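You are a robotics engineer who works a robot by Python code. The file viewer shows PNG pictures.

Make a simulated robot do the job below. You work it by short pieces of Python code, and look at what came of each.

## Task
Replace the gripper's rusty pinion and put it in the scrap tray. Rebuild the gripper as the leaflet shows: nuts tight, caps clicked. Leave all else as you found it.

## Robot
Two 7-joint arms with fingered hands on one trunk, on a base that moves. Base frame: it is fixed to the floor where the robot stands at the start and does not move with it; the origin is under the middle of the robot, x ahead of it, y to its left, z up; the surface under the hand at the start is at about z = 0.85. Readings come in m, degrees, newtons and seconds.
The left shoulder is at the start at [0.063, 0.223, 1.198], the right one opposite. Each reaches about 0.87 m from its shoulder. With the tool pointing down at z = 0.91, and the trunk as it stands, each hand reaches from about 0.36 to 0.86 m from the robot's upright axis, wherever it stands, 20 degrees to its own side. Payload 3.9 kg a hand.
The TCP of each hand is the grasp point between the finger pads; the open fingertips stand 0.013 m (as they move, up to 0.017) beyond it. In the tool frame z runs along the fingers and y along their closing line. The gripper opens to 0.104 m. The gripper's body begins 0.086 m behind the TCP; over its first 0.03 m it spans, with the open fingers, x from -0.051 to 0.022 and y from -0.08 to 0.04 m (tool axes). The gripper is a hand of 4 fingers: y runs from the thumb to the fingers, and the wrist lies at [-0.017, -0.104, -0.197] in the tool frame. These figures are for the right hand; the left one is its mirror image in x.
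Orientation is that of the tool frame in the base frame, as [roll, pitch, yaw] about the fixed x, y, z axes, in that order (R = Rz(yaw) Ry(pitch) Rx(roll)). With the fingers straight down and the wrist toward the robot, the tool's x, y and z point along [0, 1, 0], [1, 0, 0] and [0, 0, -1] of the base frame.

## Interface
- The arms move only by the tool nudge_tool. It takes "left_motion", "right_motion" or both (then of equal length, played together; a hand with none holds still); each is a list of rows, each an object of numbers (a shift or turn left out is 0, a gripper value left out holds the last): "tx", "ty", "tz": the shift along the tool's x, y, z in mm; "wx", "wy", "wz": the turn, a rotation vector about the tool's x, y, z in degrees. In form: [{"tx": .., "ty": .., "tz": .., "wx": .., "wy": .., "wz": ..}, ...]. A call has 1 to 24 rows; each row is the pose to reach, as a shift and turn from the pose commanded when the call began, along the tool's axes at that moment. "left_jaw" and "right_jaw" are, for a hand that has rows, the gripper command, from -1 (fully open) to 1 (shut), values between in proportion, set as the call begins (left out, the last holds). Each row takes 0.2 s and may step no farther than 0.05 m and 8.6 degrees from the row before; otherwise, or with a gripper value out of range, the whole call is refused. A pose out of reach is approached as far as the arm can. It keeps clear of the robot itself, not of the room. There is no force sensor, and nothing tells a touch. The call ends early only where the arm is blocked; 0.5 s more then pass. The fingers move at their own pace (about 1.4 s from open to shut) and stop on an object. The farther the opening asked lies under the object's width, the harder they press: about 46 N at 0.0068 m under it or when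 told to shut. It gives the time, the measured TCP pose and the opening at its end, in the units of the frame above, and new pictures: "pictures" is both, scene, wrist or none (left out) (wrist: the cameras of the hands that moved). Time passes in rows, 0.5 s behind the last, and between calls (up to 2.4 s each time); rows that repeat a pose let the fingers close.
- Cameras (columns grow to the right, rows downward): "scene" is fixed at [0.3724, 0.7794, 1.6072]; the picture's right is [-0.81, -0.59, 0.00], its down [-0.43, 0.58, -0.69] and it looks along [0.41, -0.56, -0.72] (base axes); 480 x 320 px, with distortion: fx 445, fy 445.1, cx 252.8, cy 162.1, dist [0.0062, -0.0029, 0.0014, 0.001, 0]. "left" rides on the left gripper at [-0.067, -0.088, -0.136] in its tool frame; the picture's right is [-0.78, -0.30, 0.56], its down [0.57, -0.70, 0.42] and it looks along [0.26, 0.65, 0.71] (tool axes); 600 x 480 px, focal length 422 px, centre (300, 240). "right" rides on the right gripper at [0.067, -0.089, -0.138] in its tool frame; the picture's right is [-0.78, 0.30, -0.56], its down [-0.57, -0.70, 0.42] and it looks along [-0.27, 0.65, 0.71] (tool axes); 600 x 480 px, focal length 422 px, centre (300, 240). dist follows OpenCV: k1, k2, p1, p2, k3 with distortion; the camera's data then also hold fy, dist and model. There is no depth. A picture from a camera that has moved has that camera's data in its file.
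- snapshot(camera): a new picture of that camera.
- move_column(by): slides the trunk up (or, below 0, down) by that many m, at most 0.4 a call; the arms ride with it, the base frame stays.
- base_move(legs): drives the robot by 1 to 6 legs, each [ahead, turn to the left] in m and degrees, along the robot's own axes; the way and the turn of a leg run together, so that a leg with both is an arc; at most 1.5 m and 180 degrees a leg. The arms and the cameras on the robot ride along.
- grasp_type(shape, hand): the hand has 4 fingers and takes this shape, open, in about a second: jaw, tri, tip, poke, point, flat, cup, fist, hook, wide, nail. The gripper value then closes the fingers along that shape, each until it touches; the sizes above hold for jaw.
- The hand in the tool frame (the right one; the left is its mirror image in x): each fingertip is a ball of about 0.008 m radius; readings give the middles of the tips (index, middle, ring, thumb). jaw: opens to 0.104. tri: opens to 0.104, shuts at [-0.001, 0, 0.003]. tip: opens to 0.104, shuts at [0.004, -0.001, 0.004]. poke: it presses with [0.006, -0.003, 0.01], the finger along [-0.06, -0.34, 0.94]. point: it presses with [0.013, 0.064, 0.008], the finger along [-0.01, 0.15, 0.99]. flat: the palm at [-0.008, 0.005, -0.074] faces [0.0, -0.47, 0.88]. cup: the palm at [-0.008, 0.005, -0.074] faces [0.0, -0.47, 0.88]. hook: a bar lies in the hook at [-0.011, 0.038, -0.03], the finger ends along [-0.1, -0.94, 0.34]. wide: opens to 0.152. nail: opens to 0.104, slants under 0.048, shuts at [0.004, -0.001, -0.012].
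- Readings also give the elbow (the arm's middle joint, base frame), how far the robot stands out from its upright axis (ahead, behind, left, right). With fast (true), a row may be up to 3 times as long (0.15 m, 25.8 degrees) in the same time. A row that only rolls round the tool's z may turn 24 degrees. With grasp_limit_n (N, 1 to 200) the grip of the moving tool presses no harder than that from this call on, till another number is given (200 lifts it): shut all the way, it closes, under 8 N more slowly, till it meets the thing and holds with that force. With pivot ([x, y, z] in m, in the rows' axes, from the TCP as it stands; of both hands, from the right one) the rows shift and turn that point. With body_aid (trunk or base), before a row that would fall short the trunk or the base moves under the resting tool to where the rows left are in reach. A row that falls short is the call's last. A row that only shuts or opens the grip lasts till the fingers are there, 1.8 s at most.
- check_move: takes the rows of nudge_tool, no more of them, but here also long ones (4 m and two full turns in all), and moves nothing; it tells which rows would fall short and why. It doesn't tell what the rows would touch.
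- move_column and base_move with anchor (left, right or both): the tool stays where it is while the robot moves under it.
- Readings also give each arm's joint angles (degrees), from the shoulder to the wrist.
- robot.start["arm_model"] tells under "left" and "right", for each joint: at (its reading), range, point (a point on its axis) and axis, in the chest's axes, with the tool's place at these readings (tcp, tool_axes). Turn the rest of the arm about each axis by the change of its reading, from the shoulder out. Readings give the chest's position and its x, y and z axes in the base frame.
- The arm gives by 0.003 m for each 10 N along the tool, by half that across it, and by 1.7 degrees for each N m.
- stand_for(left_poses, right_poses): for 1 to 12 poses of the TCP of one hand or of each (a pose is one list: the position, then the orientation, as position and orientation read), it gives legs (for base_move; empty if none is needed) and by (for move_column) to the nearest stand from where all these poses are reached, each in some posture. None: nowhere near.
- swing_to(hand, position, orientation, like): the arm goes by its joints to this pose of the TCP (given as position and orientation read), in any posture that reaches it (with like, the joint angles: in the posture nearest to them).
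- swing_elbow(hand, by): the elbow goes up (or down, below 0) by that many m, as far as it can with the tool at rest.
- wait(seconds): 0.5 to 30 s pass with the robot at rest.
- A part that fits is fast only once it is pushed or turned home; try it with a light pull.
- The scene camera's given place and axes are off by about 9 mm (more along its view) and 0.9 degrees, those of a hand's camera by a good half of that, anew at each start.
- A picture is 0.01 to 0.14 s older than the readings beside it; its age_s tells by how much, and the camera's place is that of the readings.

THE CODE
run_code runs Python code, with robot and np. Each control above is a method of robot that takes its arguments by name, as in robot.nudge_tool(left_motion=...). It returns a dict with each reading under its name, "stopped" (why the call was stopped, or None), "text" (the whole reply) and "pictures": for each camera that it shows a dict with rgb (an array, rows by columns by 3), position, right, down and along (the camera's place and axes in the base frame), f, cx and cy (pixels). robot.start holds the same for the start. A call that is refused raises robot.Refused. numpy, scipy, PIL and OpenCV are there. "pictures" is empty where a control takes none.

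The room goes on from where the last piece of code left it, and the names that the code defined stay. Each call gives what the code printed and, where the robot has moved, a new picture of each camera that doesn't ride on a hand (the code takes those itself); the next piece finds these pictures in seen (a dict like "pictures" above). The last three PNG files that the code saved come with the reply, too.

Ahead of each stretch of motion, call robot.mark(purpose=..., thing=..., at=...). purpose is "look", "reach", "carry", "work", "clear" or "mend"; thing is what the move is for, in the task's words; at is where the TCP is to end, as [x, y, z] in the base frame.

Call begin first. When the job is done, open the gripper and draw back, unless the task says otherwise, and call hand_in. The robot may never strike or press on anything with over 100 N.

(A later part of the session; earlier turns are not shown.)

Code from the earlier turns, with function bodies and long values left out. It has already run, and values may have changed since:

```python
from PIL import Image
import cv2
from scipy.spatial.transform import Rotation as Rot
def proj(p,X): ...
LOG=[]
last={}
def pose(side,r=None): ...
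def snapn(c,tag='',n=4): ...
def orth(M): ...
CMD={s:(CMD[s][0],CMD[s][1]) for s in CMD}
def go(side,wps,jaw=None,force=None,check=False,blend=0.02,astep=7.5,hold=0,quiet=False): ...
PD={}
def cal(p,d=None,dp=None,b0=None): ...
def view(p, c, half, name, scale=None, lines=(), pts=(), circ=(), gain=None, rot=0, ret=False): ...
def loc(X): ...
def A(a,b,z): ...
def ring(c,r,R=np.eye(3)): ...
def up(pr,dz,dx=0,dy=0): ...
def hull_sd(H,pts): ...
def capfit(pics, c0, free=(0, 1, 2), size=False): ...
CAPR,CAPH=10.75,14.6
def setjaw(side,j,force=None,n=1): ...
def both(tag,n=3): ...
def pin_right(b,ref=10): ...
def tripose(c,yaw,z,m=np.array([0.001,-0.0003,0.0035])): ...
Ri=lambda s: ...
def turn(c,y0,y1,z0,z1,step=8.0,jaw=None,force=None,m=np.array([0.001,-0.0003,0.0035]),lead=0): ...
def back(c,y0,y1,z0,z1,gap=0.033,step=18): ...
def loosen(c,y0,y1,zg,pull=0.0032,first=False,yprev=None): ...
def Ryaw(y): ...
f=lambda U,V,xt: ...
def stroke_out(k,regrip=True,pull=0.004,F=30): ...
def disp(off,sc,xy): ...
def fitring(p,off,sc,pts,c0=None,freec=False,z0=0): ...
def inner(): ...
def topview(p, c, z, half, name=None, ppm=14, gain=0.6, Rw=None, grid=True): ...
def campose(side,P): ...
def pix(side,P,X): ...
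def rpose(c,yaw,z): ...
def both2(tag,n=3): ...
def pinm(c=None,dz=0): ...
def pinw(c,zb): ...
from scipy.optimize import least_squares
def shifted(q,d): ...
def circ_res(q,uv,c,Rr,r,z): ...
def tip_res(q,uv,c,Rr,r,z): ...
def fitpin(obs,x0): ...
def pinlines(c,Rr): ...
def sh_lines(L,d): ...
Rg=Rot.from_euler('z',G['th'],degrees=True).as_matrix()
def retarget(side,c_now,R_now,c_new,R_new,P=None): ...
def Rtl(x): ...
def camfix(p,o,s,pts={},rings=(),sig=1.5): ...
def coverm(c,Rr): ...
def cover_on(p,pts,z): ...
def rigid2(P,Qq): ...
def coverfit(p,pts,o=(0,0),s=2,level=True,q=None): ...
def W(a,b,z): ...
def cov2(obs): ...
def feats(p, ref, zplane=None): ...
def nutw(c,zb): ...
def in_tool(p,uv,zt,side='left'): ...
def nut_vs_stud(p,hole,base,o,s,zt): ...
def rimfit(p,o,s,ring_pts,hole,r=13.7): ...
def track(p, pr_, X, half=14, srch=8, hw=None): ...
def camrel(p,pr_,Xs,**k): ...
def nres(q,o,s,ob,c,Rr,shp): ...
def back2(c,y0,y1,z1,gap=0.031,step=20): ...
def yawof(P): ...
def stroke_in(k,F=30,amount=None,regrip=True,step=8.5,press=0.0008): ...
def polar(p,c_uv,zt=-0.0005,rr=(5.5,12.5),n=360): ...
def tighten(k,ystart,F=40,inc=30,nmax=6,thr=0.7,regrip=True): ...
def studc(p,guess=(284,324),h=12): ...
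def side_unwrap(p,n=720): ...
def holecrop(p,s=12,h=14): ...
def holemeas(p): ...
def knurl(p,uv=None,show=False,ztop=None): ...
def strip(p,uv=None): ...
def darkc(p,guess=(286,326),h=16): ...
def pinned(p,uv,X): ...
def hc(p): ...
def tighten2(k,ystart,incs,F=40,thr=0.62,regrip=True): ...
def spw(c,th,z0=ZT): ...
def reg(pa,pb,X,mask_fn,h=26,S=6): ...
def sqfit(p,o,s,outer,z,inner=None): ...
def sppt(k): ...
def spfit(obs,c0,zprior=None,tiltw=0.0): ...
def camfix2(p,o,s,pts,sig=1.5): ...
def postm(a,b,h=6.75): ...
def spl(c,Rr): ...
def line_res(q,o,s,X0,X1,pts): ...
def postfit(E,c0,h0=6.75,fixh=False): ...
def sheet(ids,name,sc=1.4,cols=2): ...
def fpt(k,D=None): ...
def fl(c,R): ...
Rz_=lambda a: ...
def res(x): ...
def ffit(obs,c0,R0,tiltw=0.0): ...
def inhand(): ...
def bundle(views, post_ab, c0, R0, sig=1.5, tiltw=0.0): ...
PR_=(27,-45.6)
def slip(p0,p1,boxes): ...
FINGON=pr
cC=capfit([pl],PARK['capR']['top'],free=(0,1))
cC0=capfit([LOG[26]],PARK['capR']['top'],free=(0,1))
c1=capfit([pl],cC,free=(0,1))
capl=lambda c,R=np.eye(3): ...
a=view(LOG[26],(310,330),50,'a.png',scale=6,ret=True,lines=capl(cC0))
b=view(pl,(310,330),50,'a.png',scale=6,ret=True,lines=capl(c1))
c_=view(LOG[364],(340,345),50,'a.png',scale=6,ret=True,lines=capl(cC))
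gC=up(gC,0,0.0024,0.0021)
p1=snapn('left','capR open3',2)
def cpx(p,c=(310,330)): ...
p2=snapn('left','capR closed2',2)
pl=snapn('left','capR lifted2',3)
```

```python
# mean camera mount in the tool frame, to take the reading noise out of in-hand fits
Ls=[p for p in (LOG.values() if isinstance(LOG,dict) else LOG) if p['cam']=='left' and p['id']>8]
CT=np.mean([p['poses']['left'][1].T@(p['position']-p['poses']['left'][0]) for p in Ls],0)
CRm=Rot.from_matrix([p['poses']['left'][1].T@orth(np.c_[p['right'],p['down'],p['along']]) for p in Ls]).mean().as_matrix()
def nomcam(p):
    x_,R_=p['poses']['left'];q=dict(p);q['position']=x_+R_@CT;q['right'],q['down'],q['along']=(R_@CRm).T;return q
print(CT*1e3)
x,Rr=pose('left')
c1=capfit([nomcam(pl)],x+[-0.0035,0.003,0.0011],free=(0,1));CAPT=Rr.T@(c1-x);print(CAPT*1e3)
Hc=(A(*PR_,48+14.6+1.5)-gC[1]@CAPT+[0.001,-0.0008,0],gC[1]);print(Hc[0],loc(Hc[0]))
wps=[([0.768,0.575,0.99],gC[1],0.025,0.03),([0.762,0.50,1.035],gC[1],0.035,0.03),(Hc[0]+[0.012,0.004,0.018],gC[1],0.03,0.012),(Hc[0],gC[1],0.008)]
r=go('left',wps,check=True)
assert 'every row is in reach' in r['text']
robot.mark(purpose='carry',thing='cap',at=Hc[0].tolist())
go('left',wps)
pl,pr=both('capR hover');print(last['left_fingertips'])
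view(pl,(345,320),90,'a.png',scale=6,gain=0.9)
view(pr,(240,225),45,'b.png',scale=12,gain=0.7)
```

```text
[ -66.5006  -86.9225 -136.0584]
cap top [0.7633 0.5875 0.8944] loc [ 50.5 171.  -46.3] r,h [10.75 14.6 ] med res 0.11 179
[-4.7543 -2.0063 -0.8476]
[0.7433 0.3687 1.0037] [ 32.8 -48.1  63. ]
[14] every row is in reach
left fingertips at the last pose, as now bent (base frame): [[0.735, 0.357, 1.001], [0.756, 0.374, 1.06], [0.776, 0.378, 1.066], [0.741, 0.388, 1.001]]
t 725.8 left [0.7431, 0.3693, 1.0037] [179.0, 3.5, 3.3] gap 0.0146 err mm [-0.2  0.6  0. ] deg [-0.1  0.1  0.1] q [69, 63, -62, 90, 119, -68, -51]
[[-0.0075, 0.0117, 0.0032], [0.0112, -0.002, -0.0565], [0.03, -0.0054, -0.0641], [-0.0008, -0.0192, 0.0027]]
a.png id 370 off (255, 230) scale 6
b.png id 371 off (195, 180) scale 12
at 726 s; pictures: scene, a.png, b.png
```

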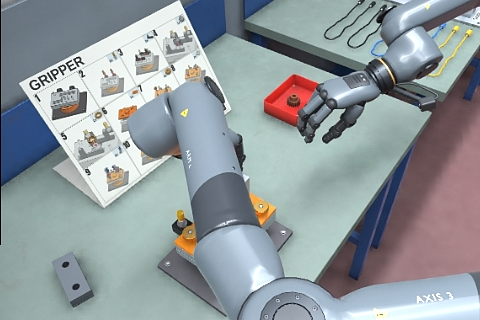

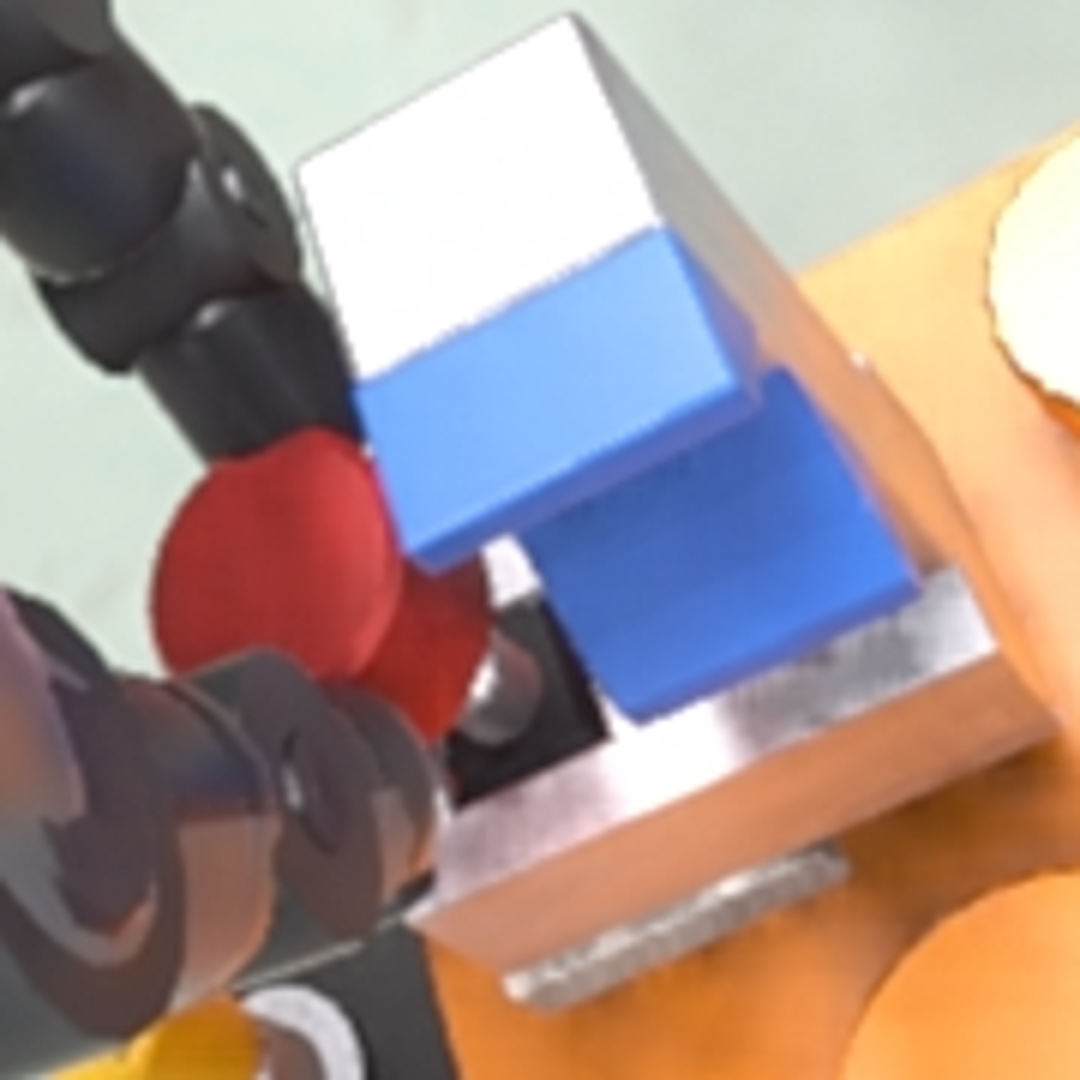

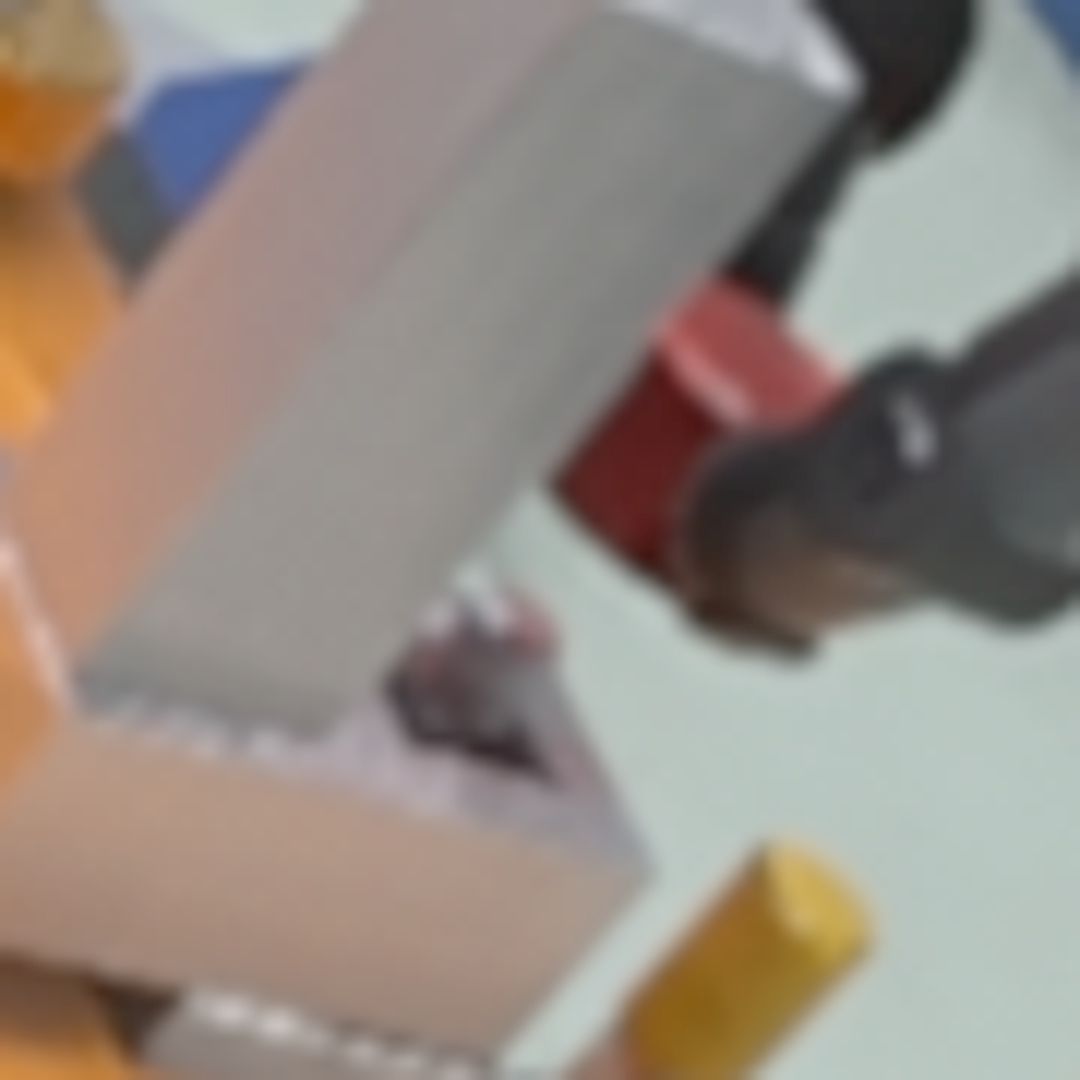

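```python
view(pl,(320,333),45,'a.png',scale=12,gain=0.7)
view(FINGON,(232,238),25,'b.png',scale=20,gain=0.8)
view(LOG[21],(320,333),45,'c.png',scale=12,gain=0.7)
```

```text
a.png id 370 off (275, 288) scale 12
b.png id 365 off (207, 213) scale 20
c.png id 21 off (275, 288) scale 12
at 726 s; pictures: a.png, b.png, c.png
```

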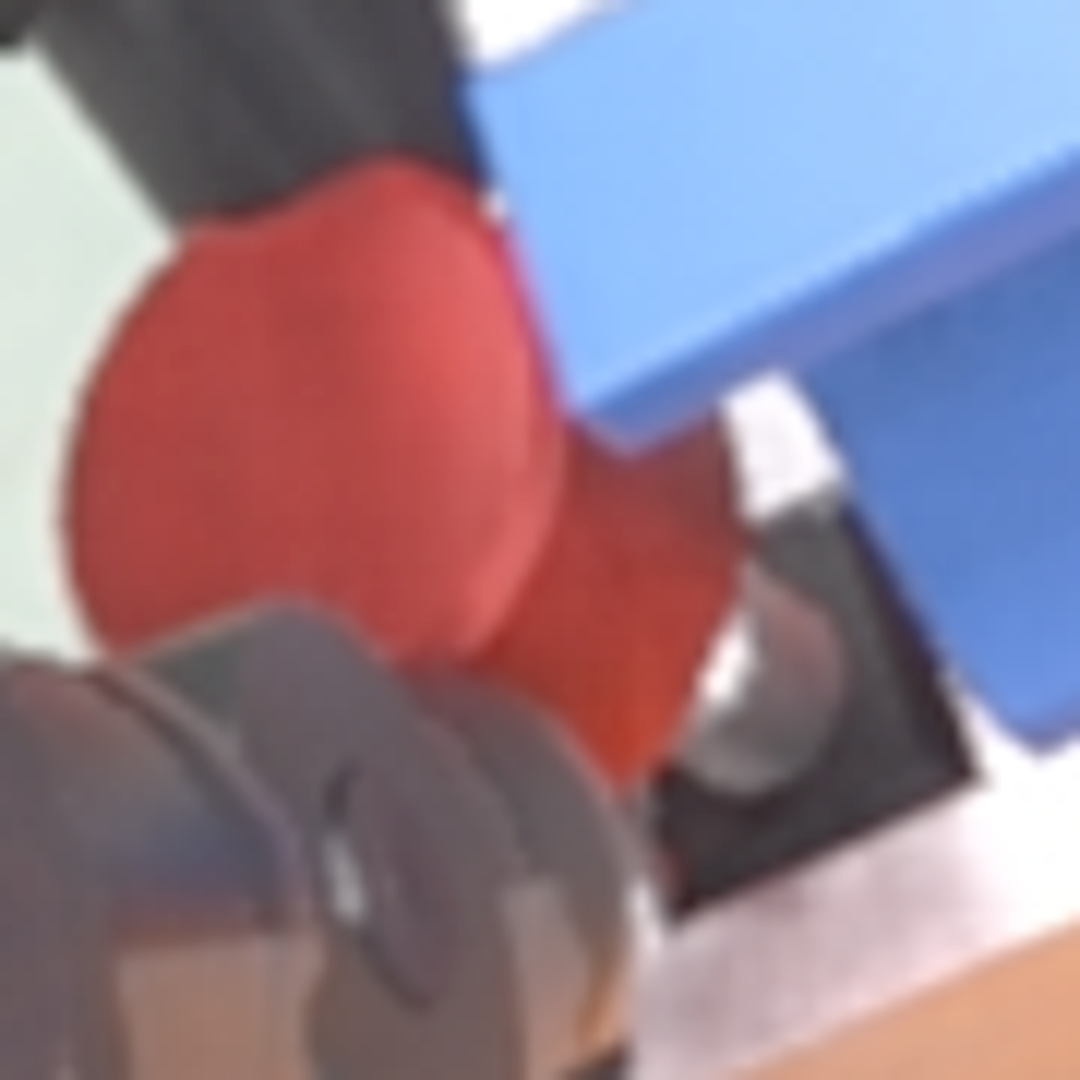

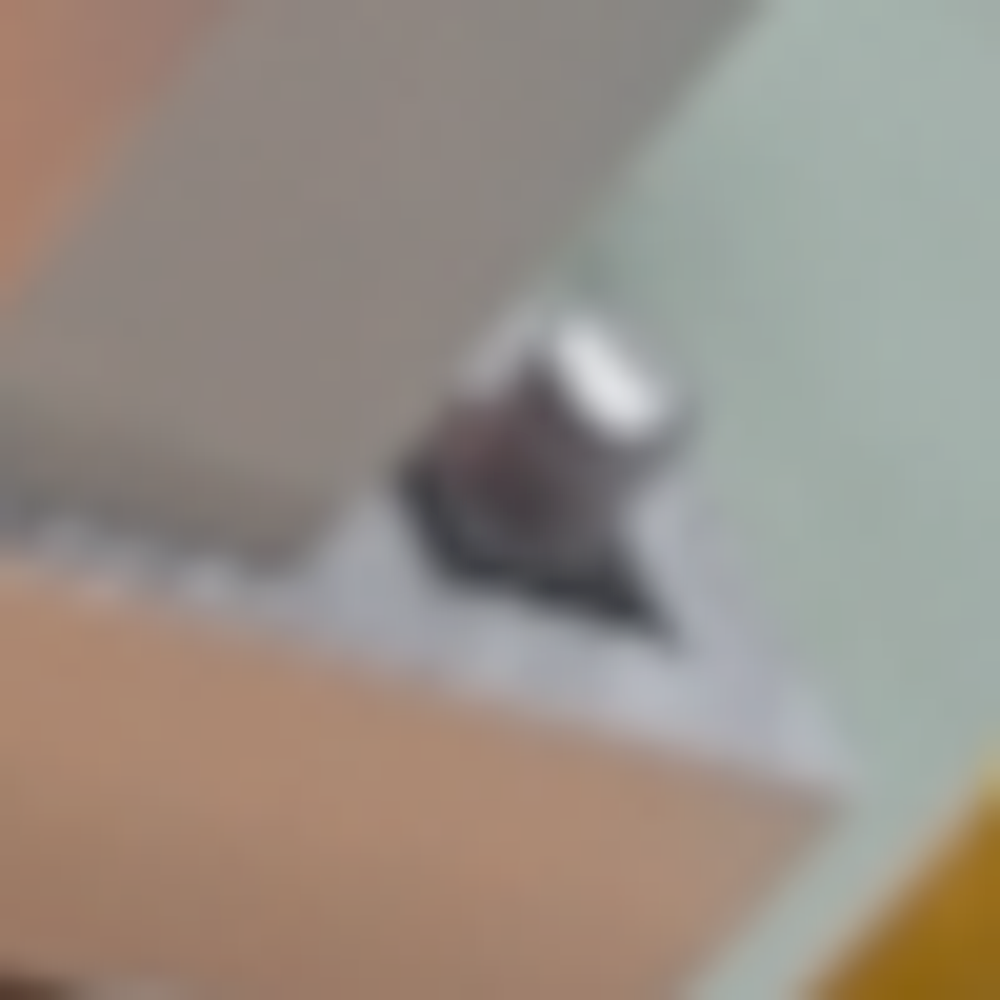

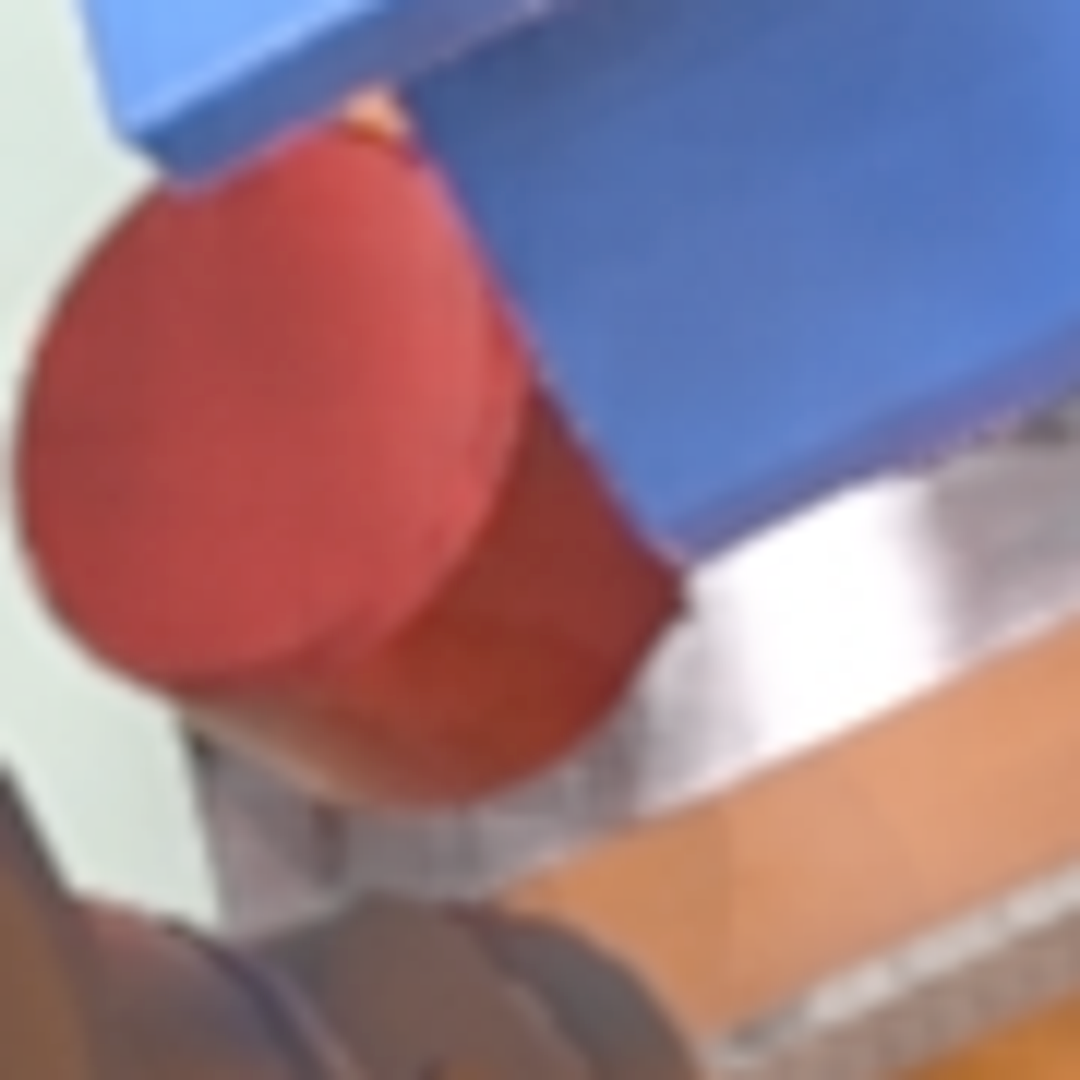

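```python
def cap_pts(c,R):
    Z=np.zeros(3)
    return c+np.vstack([ring(Z,CAPR-0.7),ring(Z-[0,0,0.001],CAPR),ring(Z-[0,0,CAPH/1000],CAPR)])@R.T
def ring_res(q,pts,X):
    H=proj(q,X).T;return list(hull_sd(H,np.array(pts)))
def D_(o,s,pts): return [np.array(disp(o,s,xy)) for xy in pts]
def stud_pts(ab): return np.vstack([ring(A(*ab,27.8),3.7),ring(A(*ab,35.5),3.7),ring(A(*ab,36.5),2.8)])
def capbundle(views,ab,fyaw,c0,tiltw=0.3,sig=1.5):
    # views: dict(p,cam,fing={key:uv},sil=[uv],rim=[uv],stud=[uv],top=uv)
    Q=[cal(v['p']) for v in views];n=1+max(v['cam'] for v in views)
    def un(x):
        return (c0+x[:3]/1000,Rot.from_rotvec([x[3],x[4],0],degrees=True).as_matrix(),A(ab[0]+x[5],ab[1]+x[6],8+x[7]),
                Rot.from_rotvec([x[8],x[9],0],degrees=True).as_matrix()@Rg@Rz_(fyaw+x[10]),[x[11+3*i:14+3*i] for i in range(n)])
    def res(x):
        c,Rc,cf,Rf,D=un(x);r=[]
        for q0,v in zip(Q,views):
            q=shifted(q0,D[v['cam']])
            for k,uv in v.get('fing',{}).items(): r+=list(proj(q,cf+Rf@fpt(k))-uv)
            if 'sil' in v: r+=ring_res(q,v['sil'],cap_pts(c,Rc))
            if 'rim' in v: r+=ring_res(q,v['rim'],c+ring(np.array([0,0,-0.001]),CAPR)@Rc.T)
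            if 'stud' in v: r+=ring_res(q,v['stud'],stud_pts(ab))
            if 'top' in v: r+=list(proj(q,A(*ab,36.5))-v['top'])
        for d in D: r+=list(d/sig*0.6)
        return r+list(x[3:5]*tiltw)+list(x[5:8]*1.2)+list(x[8:11]*0.3)
    s_=least_squares(res,np.zeros(11+3*n),loss='soft_l1',x_scale=1.0,diff_step=None);c,Rc,cf,Rf,D=un(s_.x);b=loc(c+Rc@[0,0,-CAPH/1000])
    print('cap top',loc(c),'bottom',b,'off',(np.array(b[:2])-ab).round(2),'lean',np.degrees(Rc[:2,2]).round(2),'finger',s_.x[5:11].round(2),'cams',np.round(D,1).tolist(),'rms',np.sqrt(np.mean(s_.fun**2)).round(2))
    return c,Rc,(cf,Rf),D
FP=lambda o,s,d:{k:np.array(disp(o,s,xy)) for k,xy in d.items()}
o1,s1=(255,230),6;o2,s2=(275,288),12;o3,s3=(195,180),12;o4,s4=(207,213),20
vl=dict(p=pl,cam=0,fing={**FP(o1,s1,{'t2':(298,165),'t3':(570,10),'t4':(662,226),'t1':(360,383),'f1':(412,922),'f4':(998,651),'g4':(1062,725),'s4':(955,568)}),**FP(o2,s2,{'h3':(838,487),'h4':(983,777),'h1':(675,920)})},
   sil=D_(o2,s2,[(62,520),(68,455),(90,380),(130,300),(175,240),(75,595),(100,645),(400,155),(450,170),(490,205),(722,420),(740,500),(737,580),(712,660),(680,735),(645,780)]),
   rim=D_(o2,s2,[(565,450),(553,520),(525,590),(490,645)]),stud=D_(o2,s2,[(845,665),(835,620),(835,710),(805,760),(745,795),(700,785),(790,582)]))
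vr=dict(p=pr,cam=1,fing=FP(o3,s3,{'f3':(80,705),'f2':(660,870),'h2':(565,790),'t2':(862,95),'h3':(410,742),'s2':(330,745)}),
   sil=D_(o3,s3,[(553,490),(600,540),(665,582),(730,280),(785,310),(838,385)]),rim=D_(o3,s3,[(665,345),(700,395),(740,425)]))
vs=dict(p=FINGON,cam=1,top=np.array(disp(o4,s4,(628,375))))
cC,RC,FF,D=capbundle([vl,vr,vs],PR_,180,A(*PR_,62.6))
studl=lambda ab:[ring(A(*ab,27.8),3.7),ring(A(*ab,35.5),3.7)]
view(pl,(345,320),90,'a.png',scale=6,gain=0.9,lines=sh_lines(fl(*FF)+capl(cC,RC)+studl(PR_),D[0]))
view(pr,(240,225),45,'b.png',scale=12,gain=0.7,lines=sh_lines(fl(*FF)+capl(cC,RC)+studl(PR_),D[1]))
```

```text
cap top [ 28.5 -45.4  62.5] bottom [ 28.6 -45.6  47.9] off [1.6 0. ] lean [-0.53  0.9 ] finger [ 0.21  0.29  0.42  0.11 -1.73 -0.17] cams [[0.1, -0.0, -1.3], [-1.8, -0.9, -1.0]] rms 0.7
a.png id 370 off (255, 230) scale 6
b.png id 371 off (195, 180) scale 12
at 726 s; pictures: a.png, b.png
```

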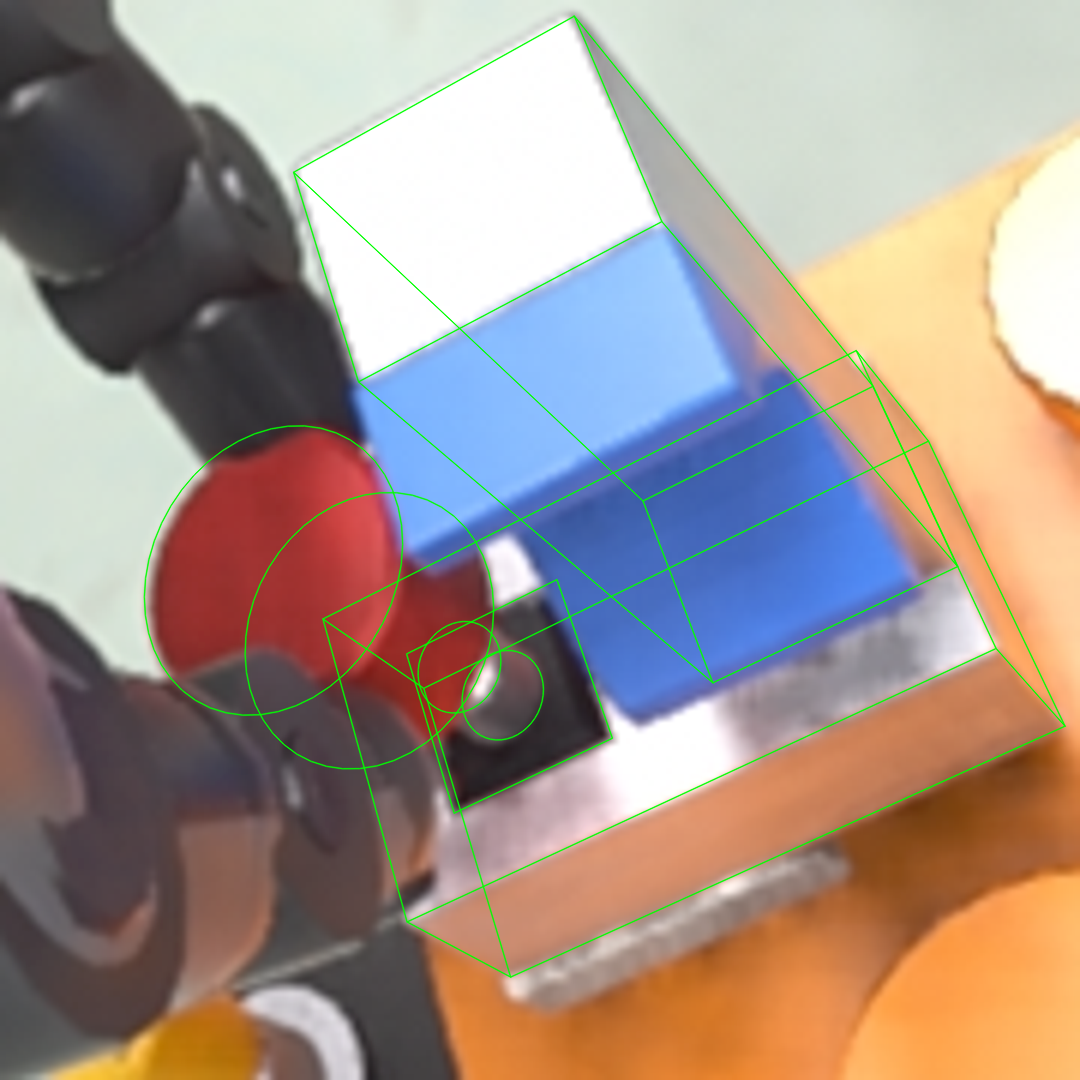

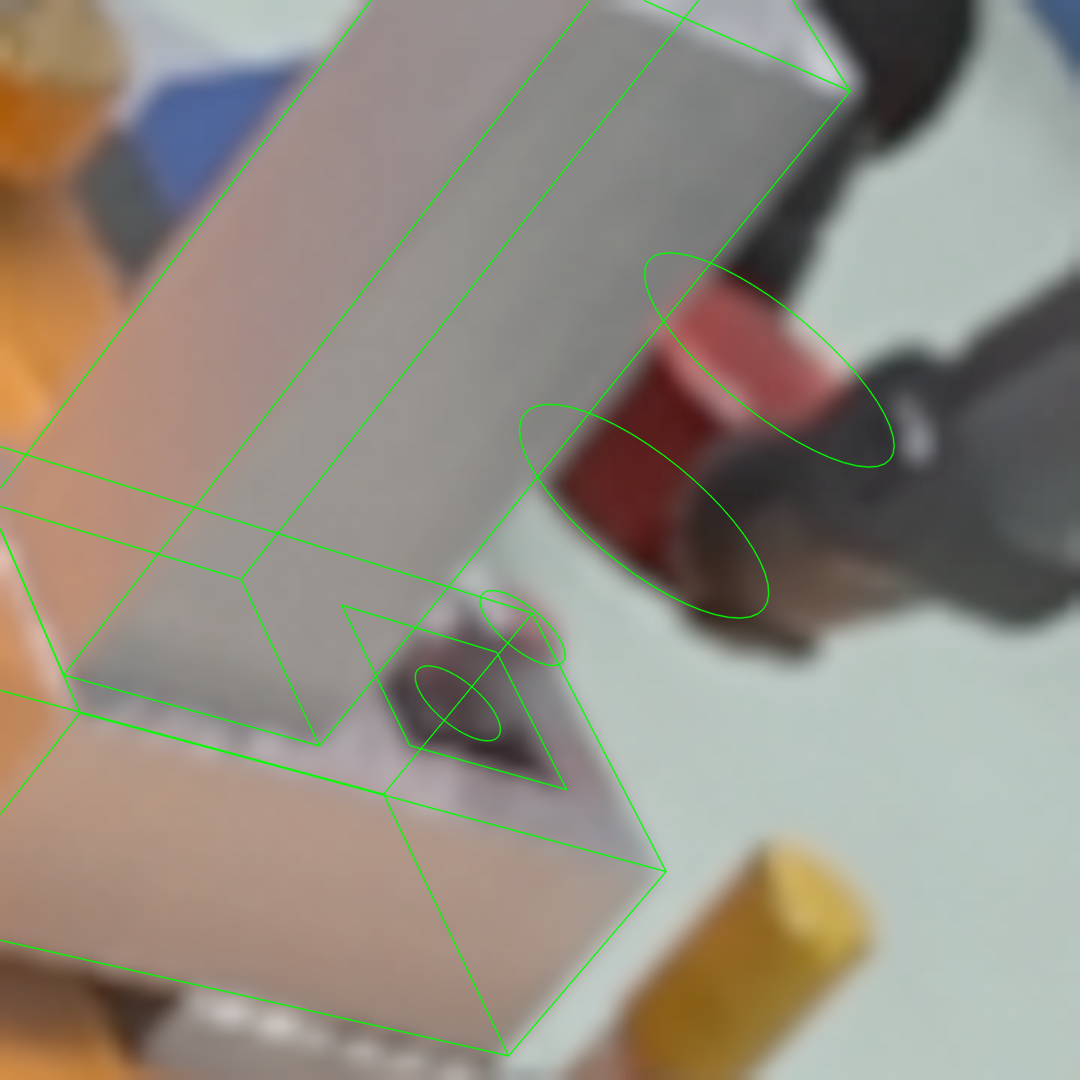

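```python
T1=up(CMD['left'],-0.010,-0.0016,0)
go('left',[(T1[0],T1[1],0.004)])
p0=pl
pl,pr=both('capR near');print(last['left_fingertips'])
cC1=A(*PR_,52.5)
view(pl,(330,310),90,'a.png',scale=6,gain=0.9,lines=sh_lines(fl(*FF)+capl(cC1,RC)+studl(PR_),D[0]))
view(pr,(240,225),45,'b.png',scale=12,gain=0.7,lines=sh_lines(capl(cC1,RC)+studl(PR_),D[1]))
view(pl,(330,310),90,'c.png',scale=6,gain=0.9)
```

```text
t 726.7 left [0.7413, 0.3693, 0.9938] [178.9, 3.5, 3.2] gap 0.0146 err mm [-0.4  0.6  0.1] deg [-0.2  0.1  0. ] q [68, 62, -62, 90, 119, -68, -51]
observer shift [0.7756 1.2329] 0.9667148092745855
[[-0.0075, 0.0117, 0.0032], [0.0112, -0.002, -0.0565], [0.03, -0.0054, -0.0641], [-0.0008, -0.0192, 0.0027]]
a.png id 372 off (240, 220) scale 6
b.png id 373 off (195, 180) scale 12
c.png id 372 off (240, 220) scale 6
at 727 s; pictures: scene, a.png, b.png, c.png
```

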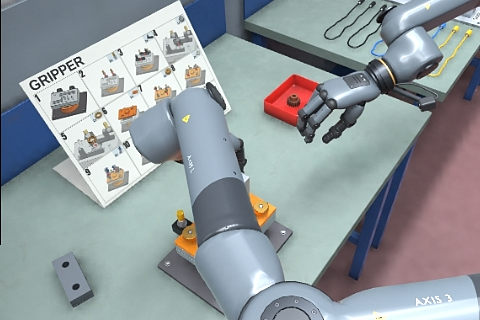

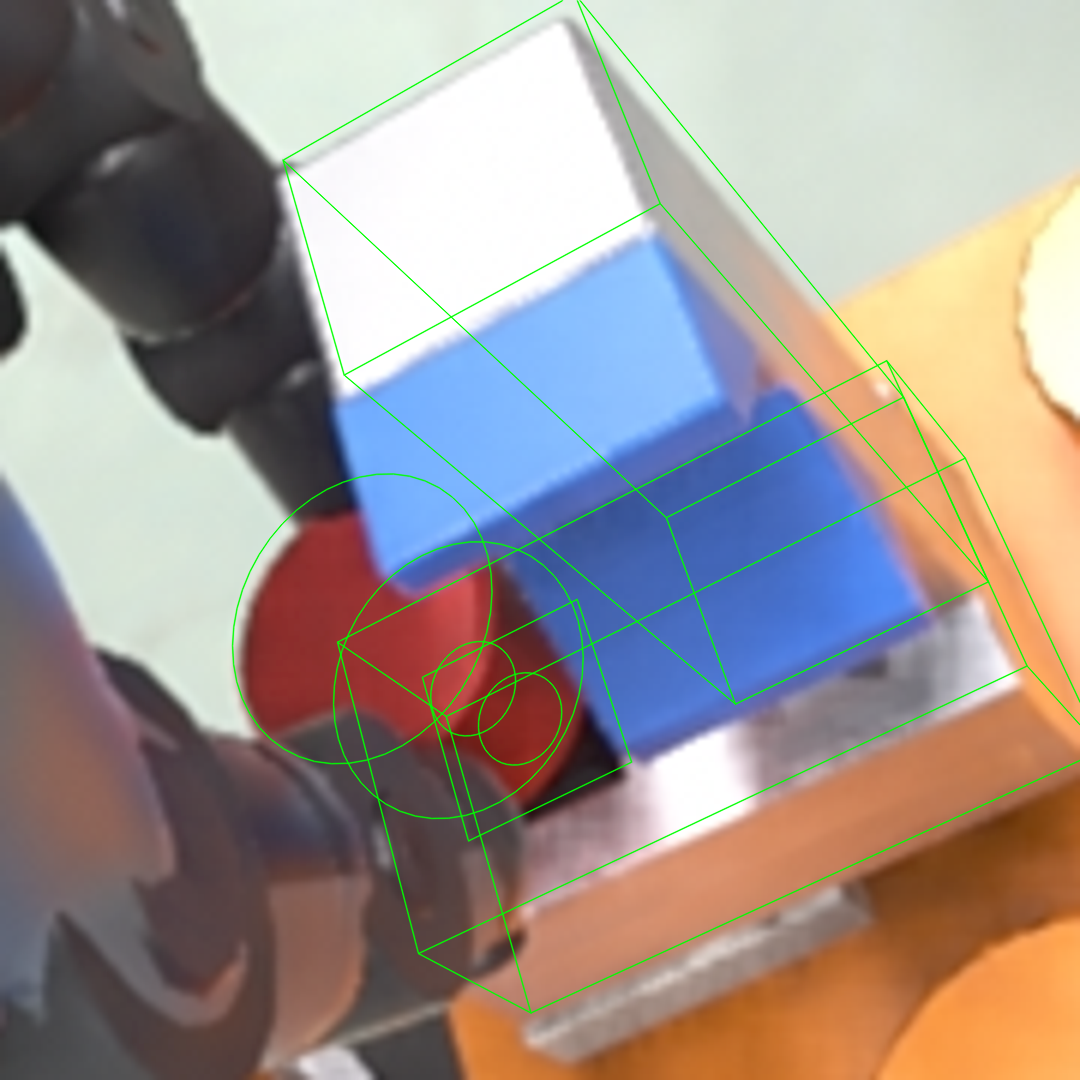

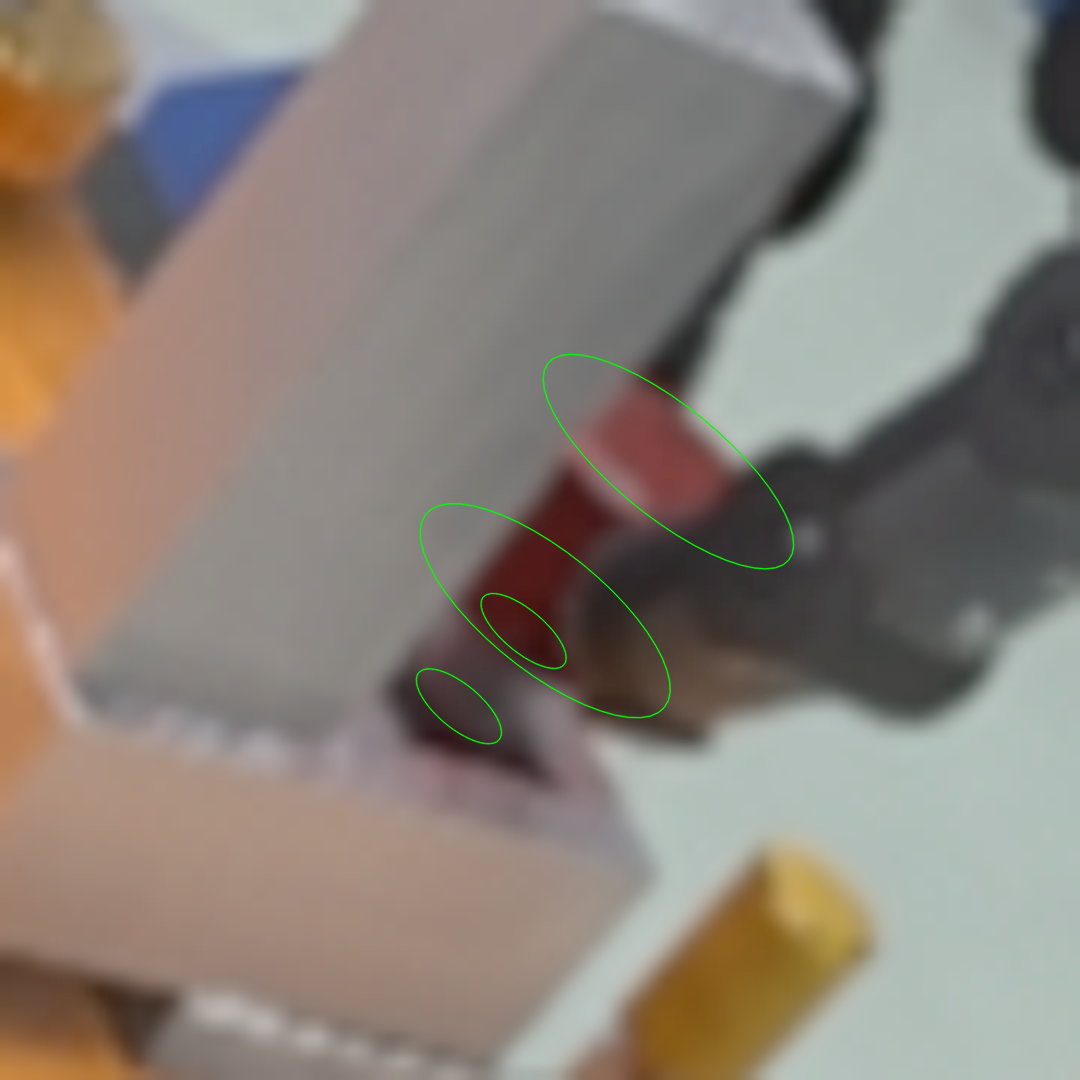

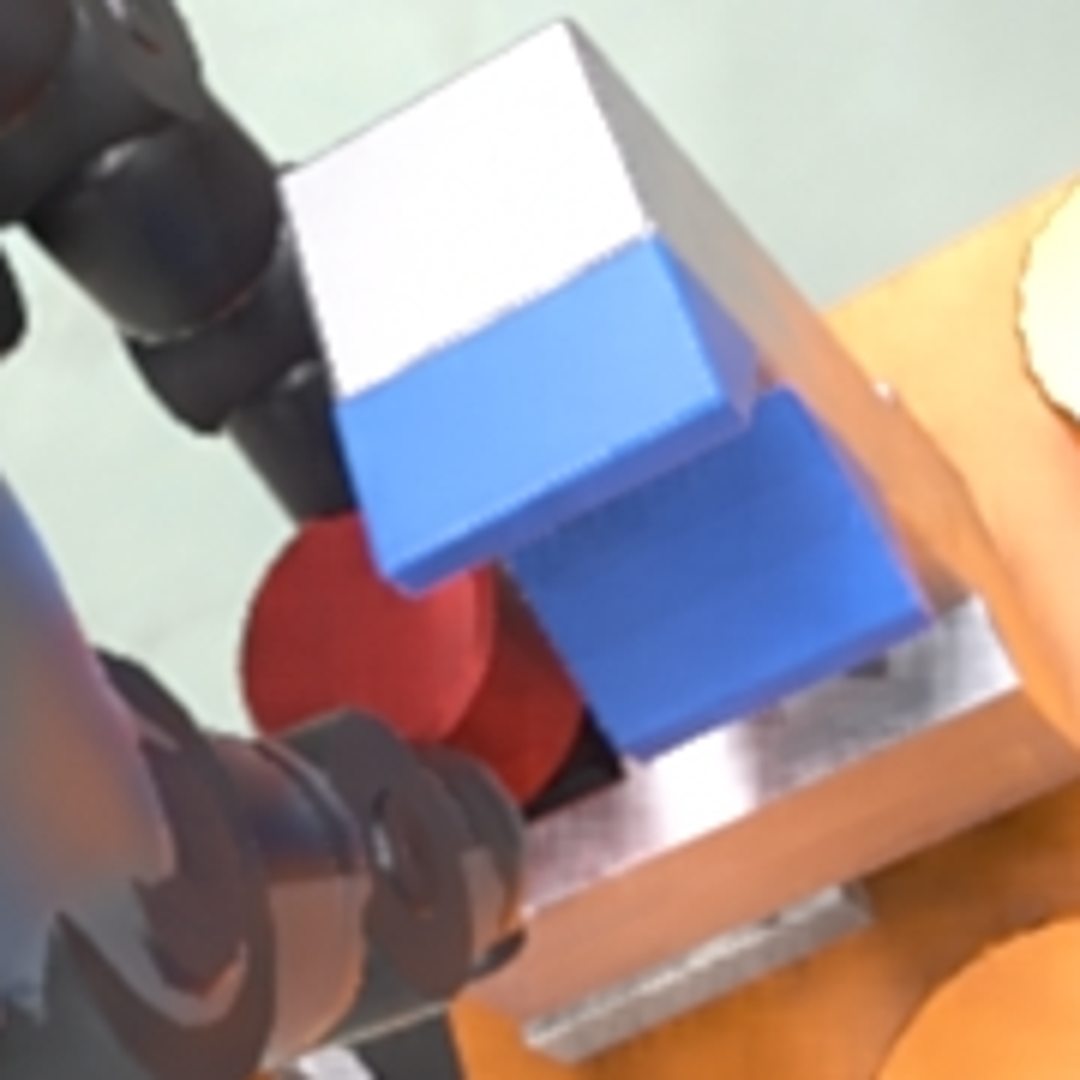

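```python
def track(p0,d0,pts0,p1,pts1,FF,cC,RC,ab):
    # the cap is fixed in the camera; the camera is re-pinned on the finger's corners (differentially)
    q0=shifted(cal(p0),d0);q1=cal(p1)
    Rc0=np.c_[q0['right'],q0['down'],q0['along']]
    for k in('right','down','along'): q1[k]=q1[k]
    bias={k:pts0[k]-proj(q0,FF[0]+FF[1]@fpt(k)) for k in pts1}
    def cam(x):
        q=shifted(q1,x[:3]);Rr=Rot.from_rotvec(x[3:],degrees=True).as_matrix()
        for k in('right','down','along'): q[k]=Rr@q1[k]
        return q
    def res(x):
        q=cam(x);return np.r_[np.ravel([proj(q,FF[0]+FF[1]@fpt(k))+bias[k]-uv for k,uv in pts1.items()]),(x[:3]-d0)*0.25,x[3:]*1.5]
    s_=least_squares(res,np.r_[d0,0,0,0]);q=cam(s_.x);Rc1=np.c_[q['right'],q['down'],q['along']]
    M=Rc1@Rc0.T;c=q['position']+M@(cC-q0['position']);R=M@RC;b=loc(c+R@[0,0,-CAPH/1000])
    print('cap bottom',b,'off',(np.array(b[:2])-ab).round(2),'cam',s_.x.round(2),'rms',np.sqrt(np.mean(s_.fun**2)).round(2));return c,R
o5,s5=(240,220),6
c2,R2=track(p0,D[0],vl['fing'],pl,FP(o5,s5,{'t2':(278,178),'t3':(563,17),'t4':(652,232),'t1':(335,402),'f4':(1022,683),'s4':(976,597),'h4':(625,775)}),FF,cC,RC,PR_)
print(slip(p0,pl,[(285,325,8),(318,333,7)]))
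```

```text
cap bottom [ 26.5 -46.   38. ] off [-0.5 -0.4] cam [-1.34 -0.79 -0.12  0.18 -0.13 -0.13] rms 0.31
[(0, 0, 1.0), (0, 0, 0.94)]
at 727 s; pictures: none, as the robot has not moved
```

```python
T2=up(CMD['left'],0,0.0004,0.0003)
robot.mark(purpose='work',thing='cap',at=up(T2,-0.011)[0].tolist())
go('left',[(up(T2,-0.0005)[0],T2[1],0.002),(up(T2,-0.0065)[0],T2[1],0.0015)],blend=0.0003)
p0=pl
pl,pr=both('capR entering');print(last['left_fingertips']);print(slip(p0,pl,[(285,325,8),(318,333,7)]))
view(pl,(330,310),90,'a.png',scale=6,gain=0.9)
a=view(LOG[22],(241,229),35,'b.png',scale=12,gain=0.7,ret=True);b=view(pr,(240,230),35,'b.png',scale=12,gain=0.7,ret=True)
Image.fromarray(np.hstack([a,b])).save('b.png')
```

```text
t 728.1 left [0.7407, 0.3693, 0.9878] [178.9, 3.5, 3.2] gap 0.0146 err mm [-1.4  0.3  0.6] deg [-0.2  0.1  0. ] q [67, 62, -62, 90, 118, -67, -52]
[[-0.0075, 0.0117, 0.0032], [0.0112, -0.002, -0.0565], [0.03, -0.0054, -0.0641], [-0.0005, -0.0182, 0.0013]]
[(0, 0, 0.99), (0, 0, 0.95)]
a.png id 374 off (240, 220) scale 6
b.png id 22 off (206, 194) scale 12
b.png id 375 off (205, 195) scale 12
at 728 s; pictures: scene, a.png, b.png
```

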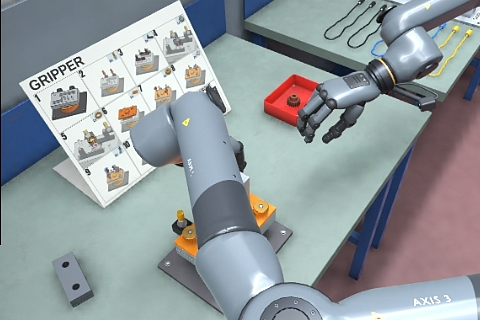

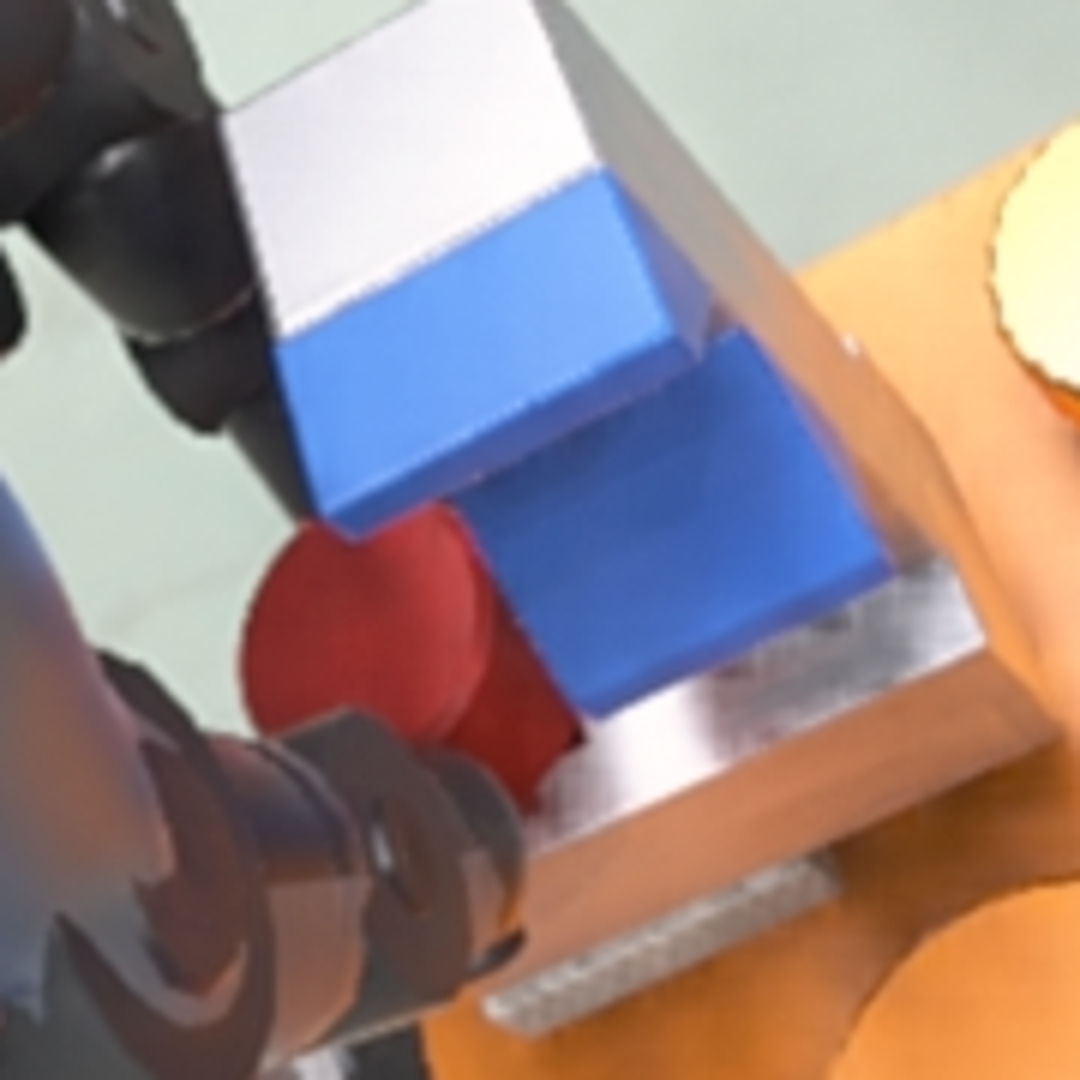

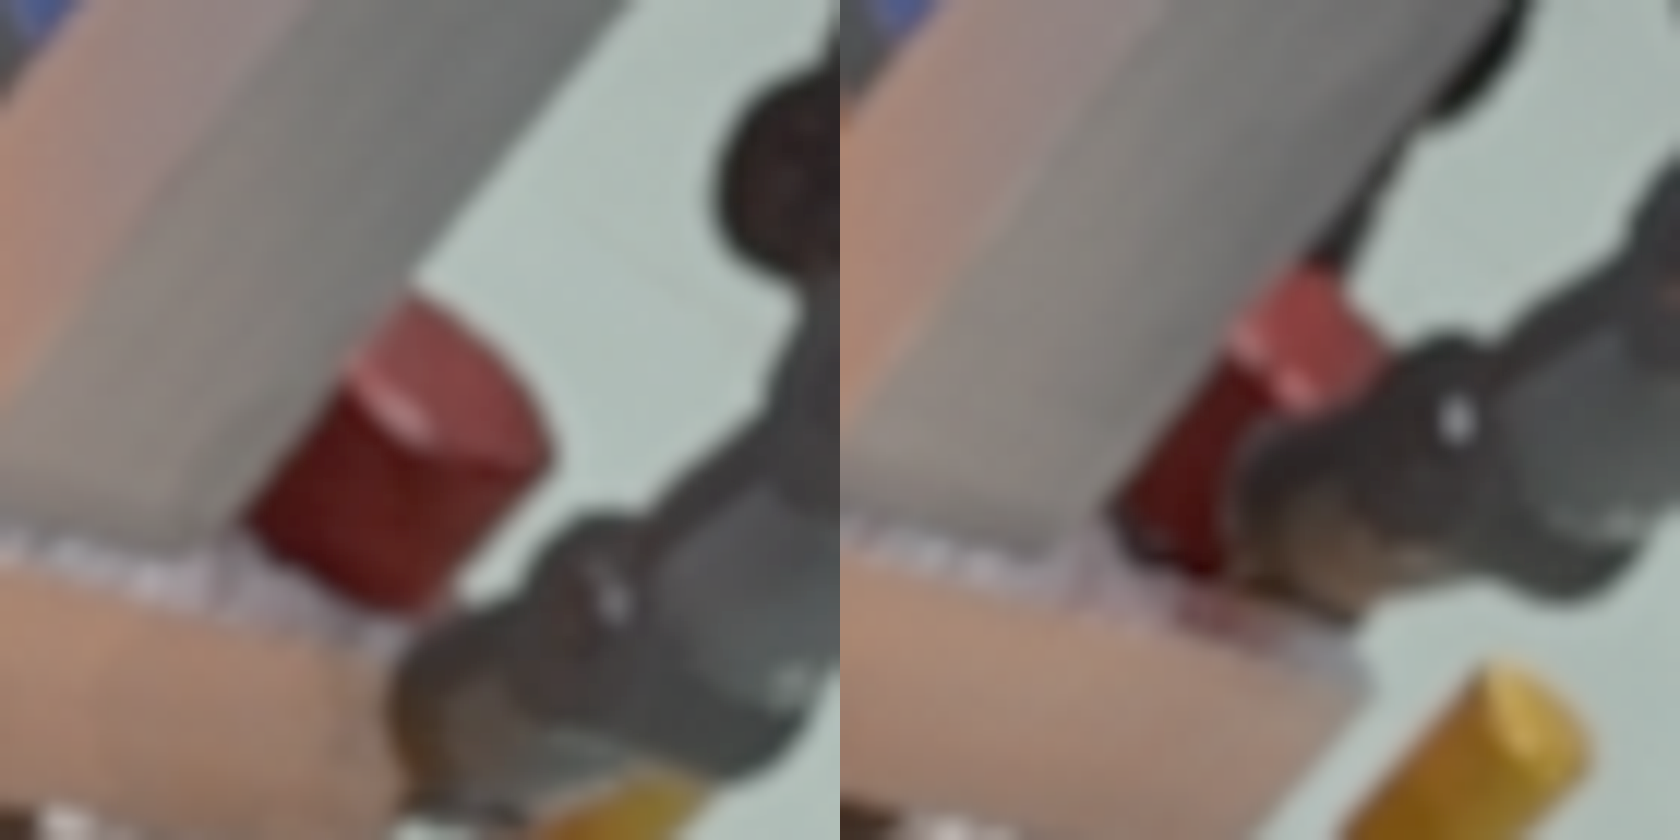

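```python
T3=CMD['left']
go('left',[(up(T3,-0.0078)[0],T3[1],0.0015)])
p0=pl
pl,pr=both('capR pressed');print(last['left_fingertips']);print(slip(p0,pl,[(285,325,8),(318,333,7)]))
view(pl,(330,310),90,'a.png',scale=6,gain=0.9)
a=view(LOG[22],(241,229),35,'b.png',scale=12,gain=0.7,ret=True);b=view(pr,(240,230),35,'b.png',scale=12,gain=0.7,ret=True)
Image.fromarray(np.hstack([a,b])).save('b.png')
```

```text
t 729.7 left [0.7408, 0.3714, 0.9846] [178.8, 3.3, 3.2] gap 0.014 err mm [-1.3  2.4  5.2] deg [-0.3 -0.1  0. ] q [67, 62, -62, 90, 118, -67, -52]
observer shift [1.485  1.4811] 0.9680147837609943
[[-0.008, 0.0128, 0.0041], [0.0112, -0.002, -0.0565], [0.03, -0.0054, -0.0641], [0.0009, -0.0166, 0.0024]]
[(-2, -2, 0.98), (-3, -1, 0.74)]
a.png id 376 off (240, 220) scale 6
b.png id 22 off (206, 194) scale 12
b.png id 377 off (205, 195) scale 12
at 730 s; pictures: scene, a.png, b.png
```

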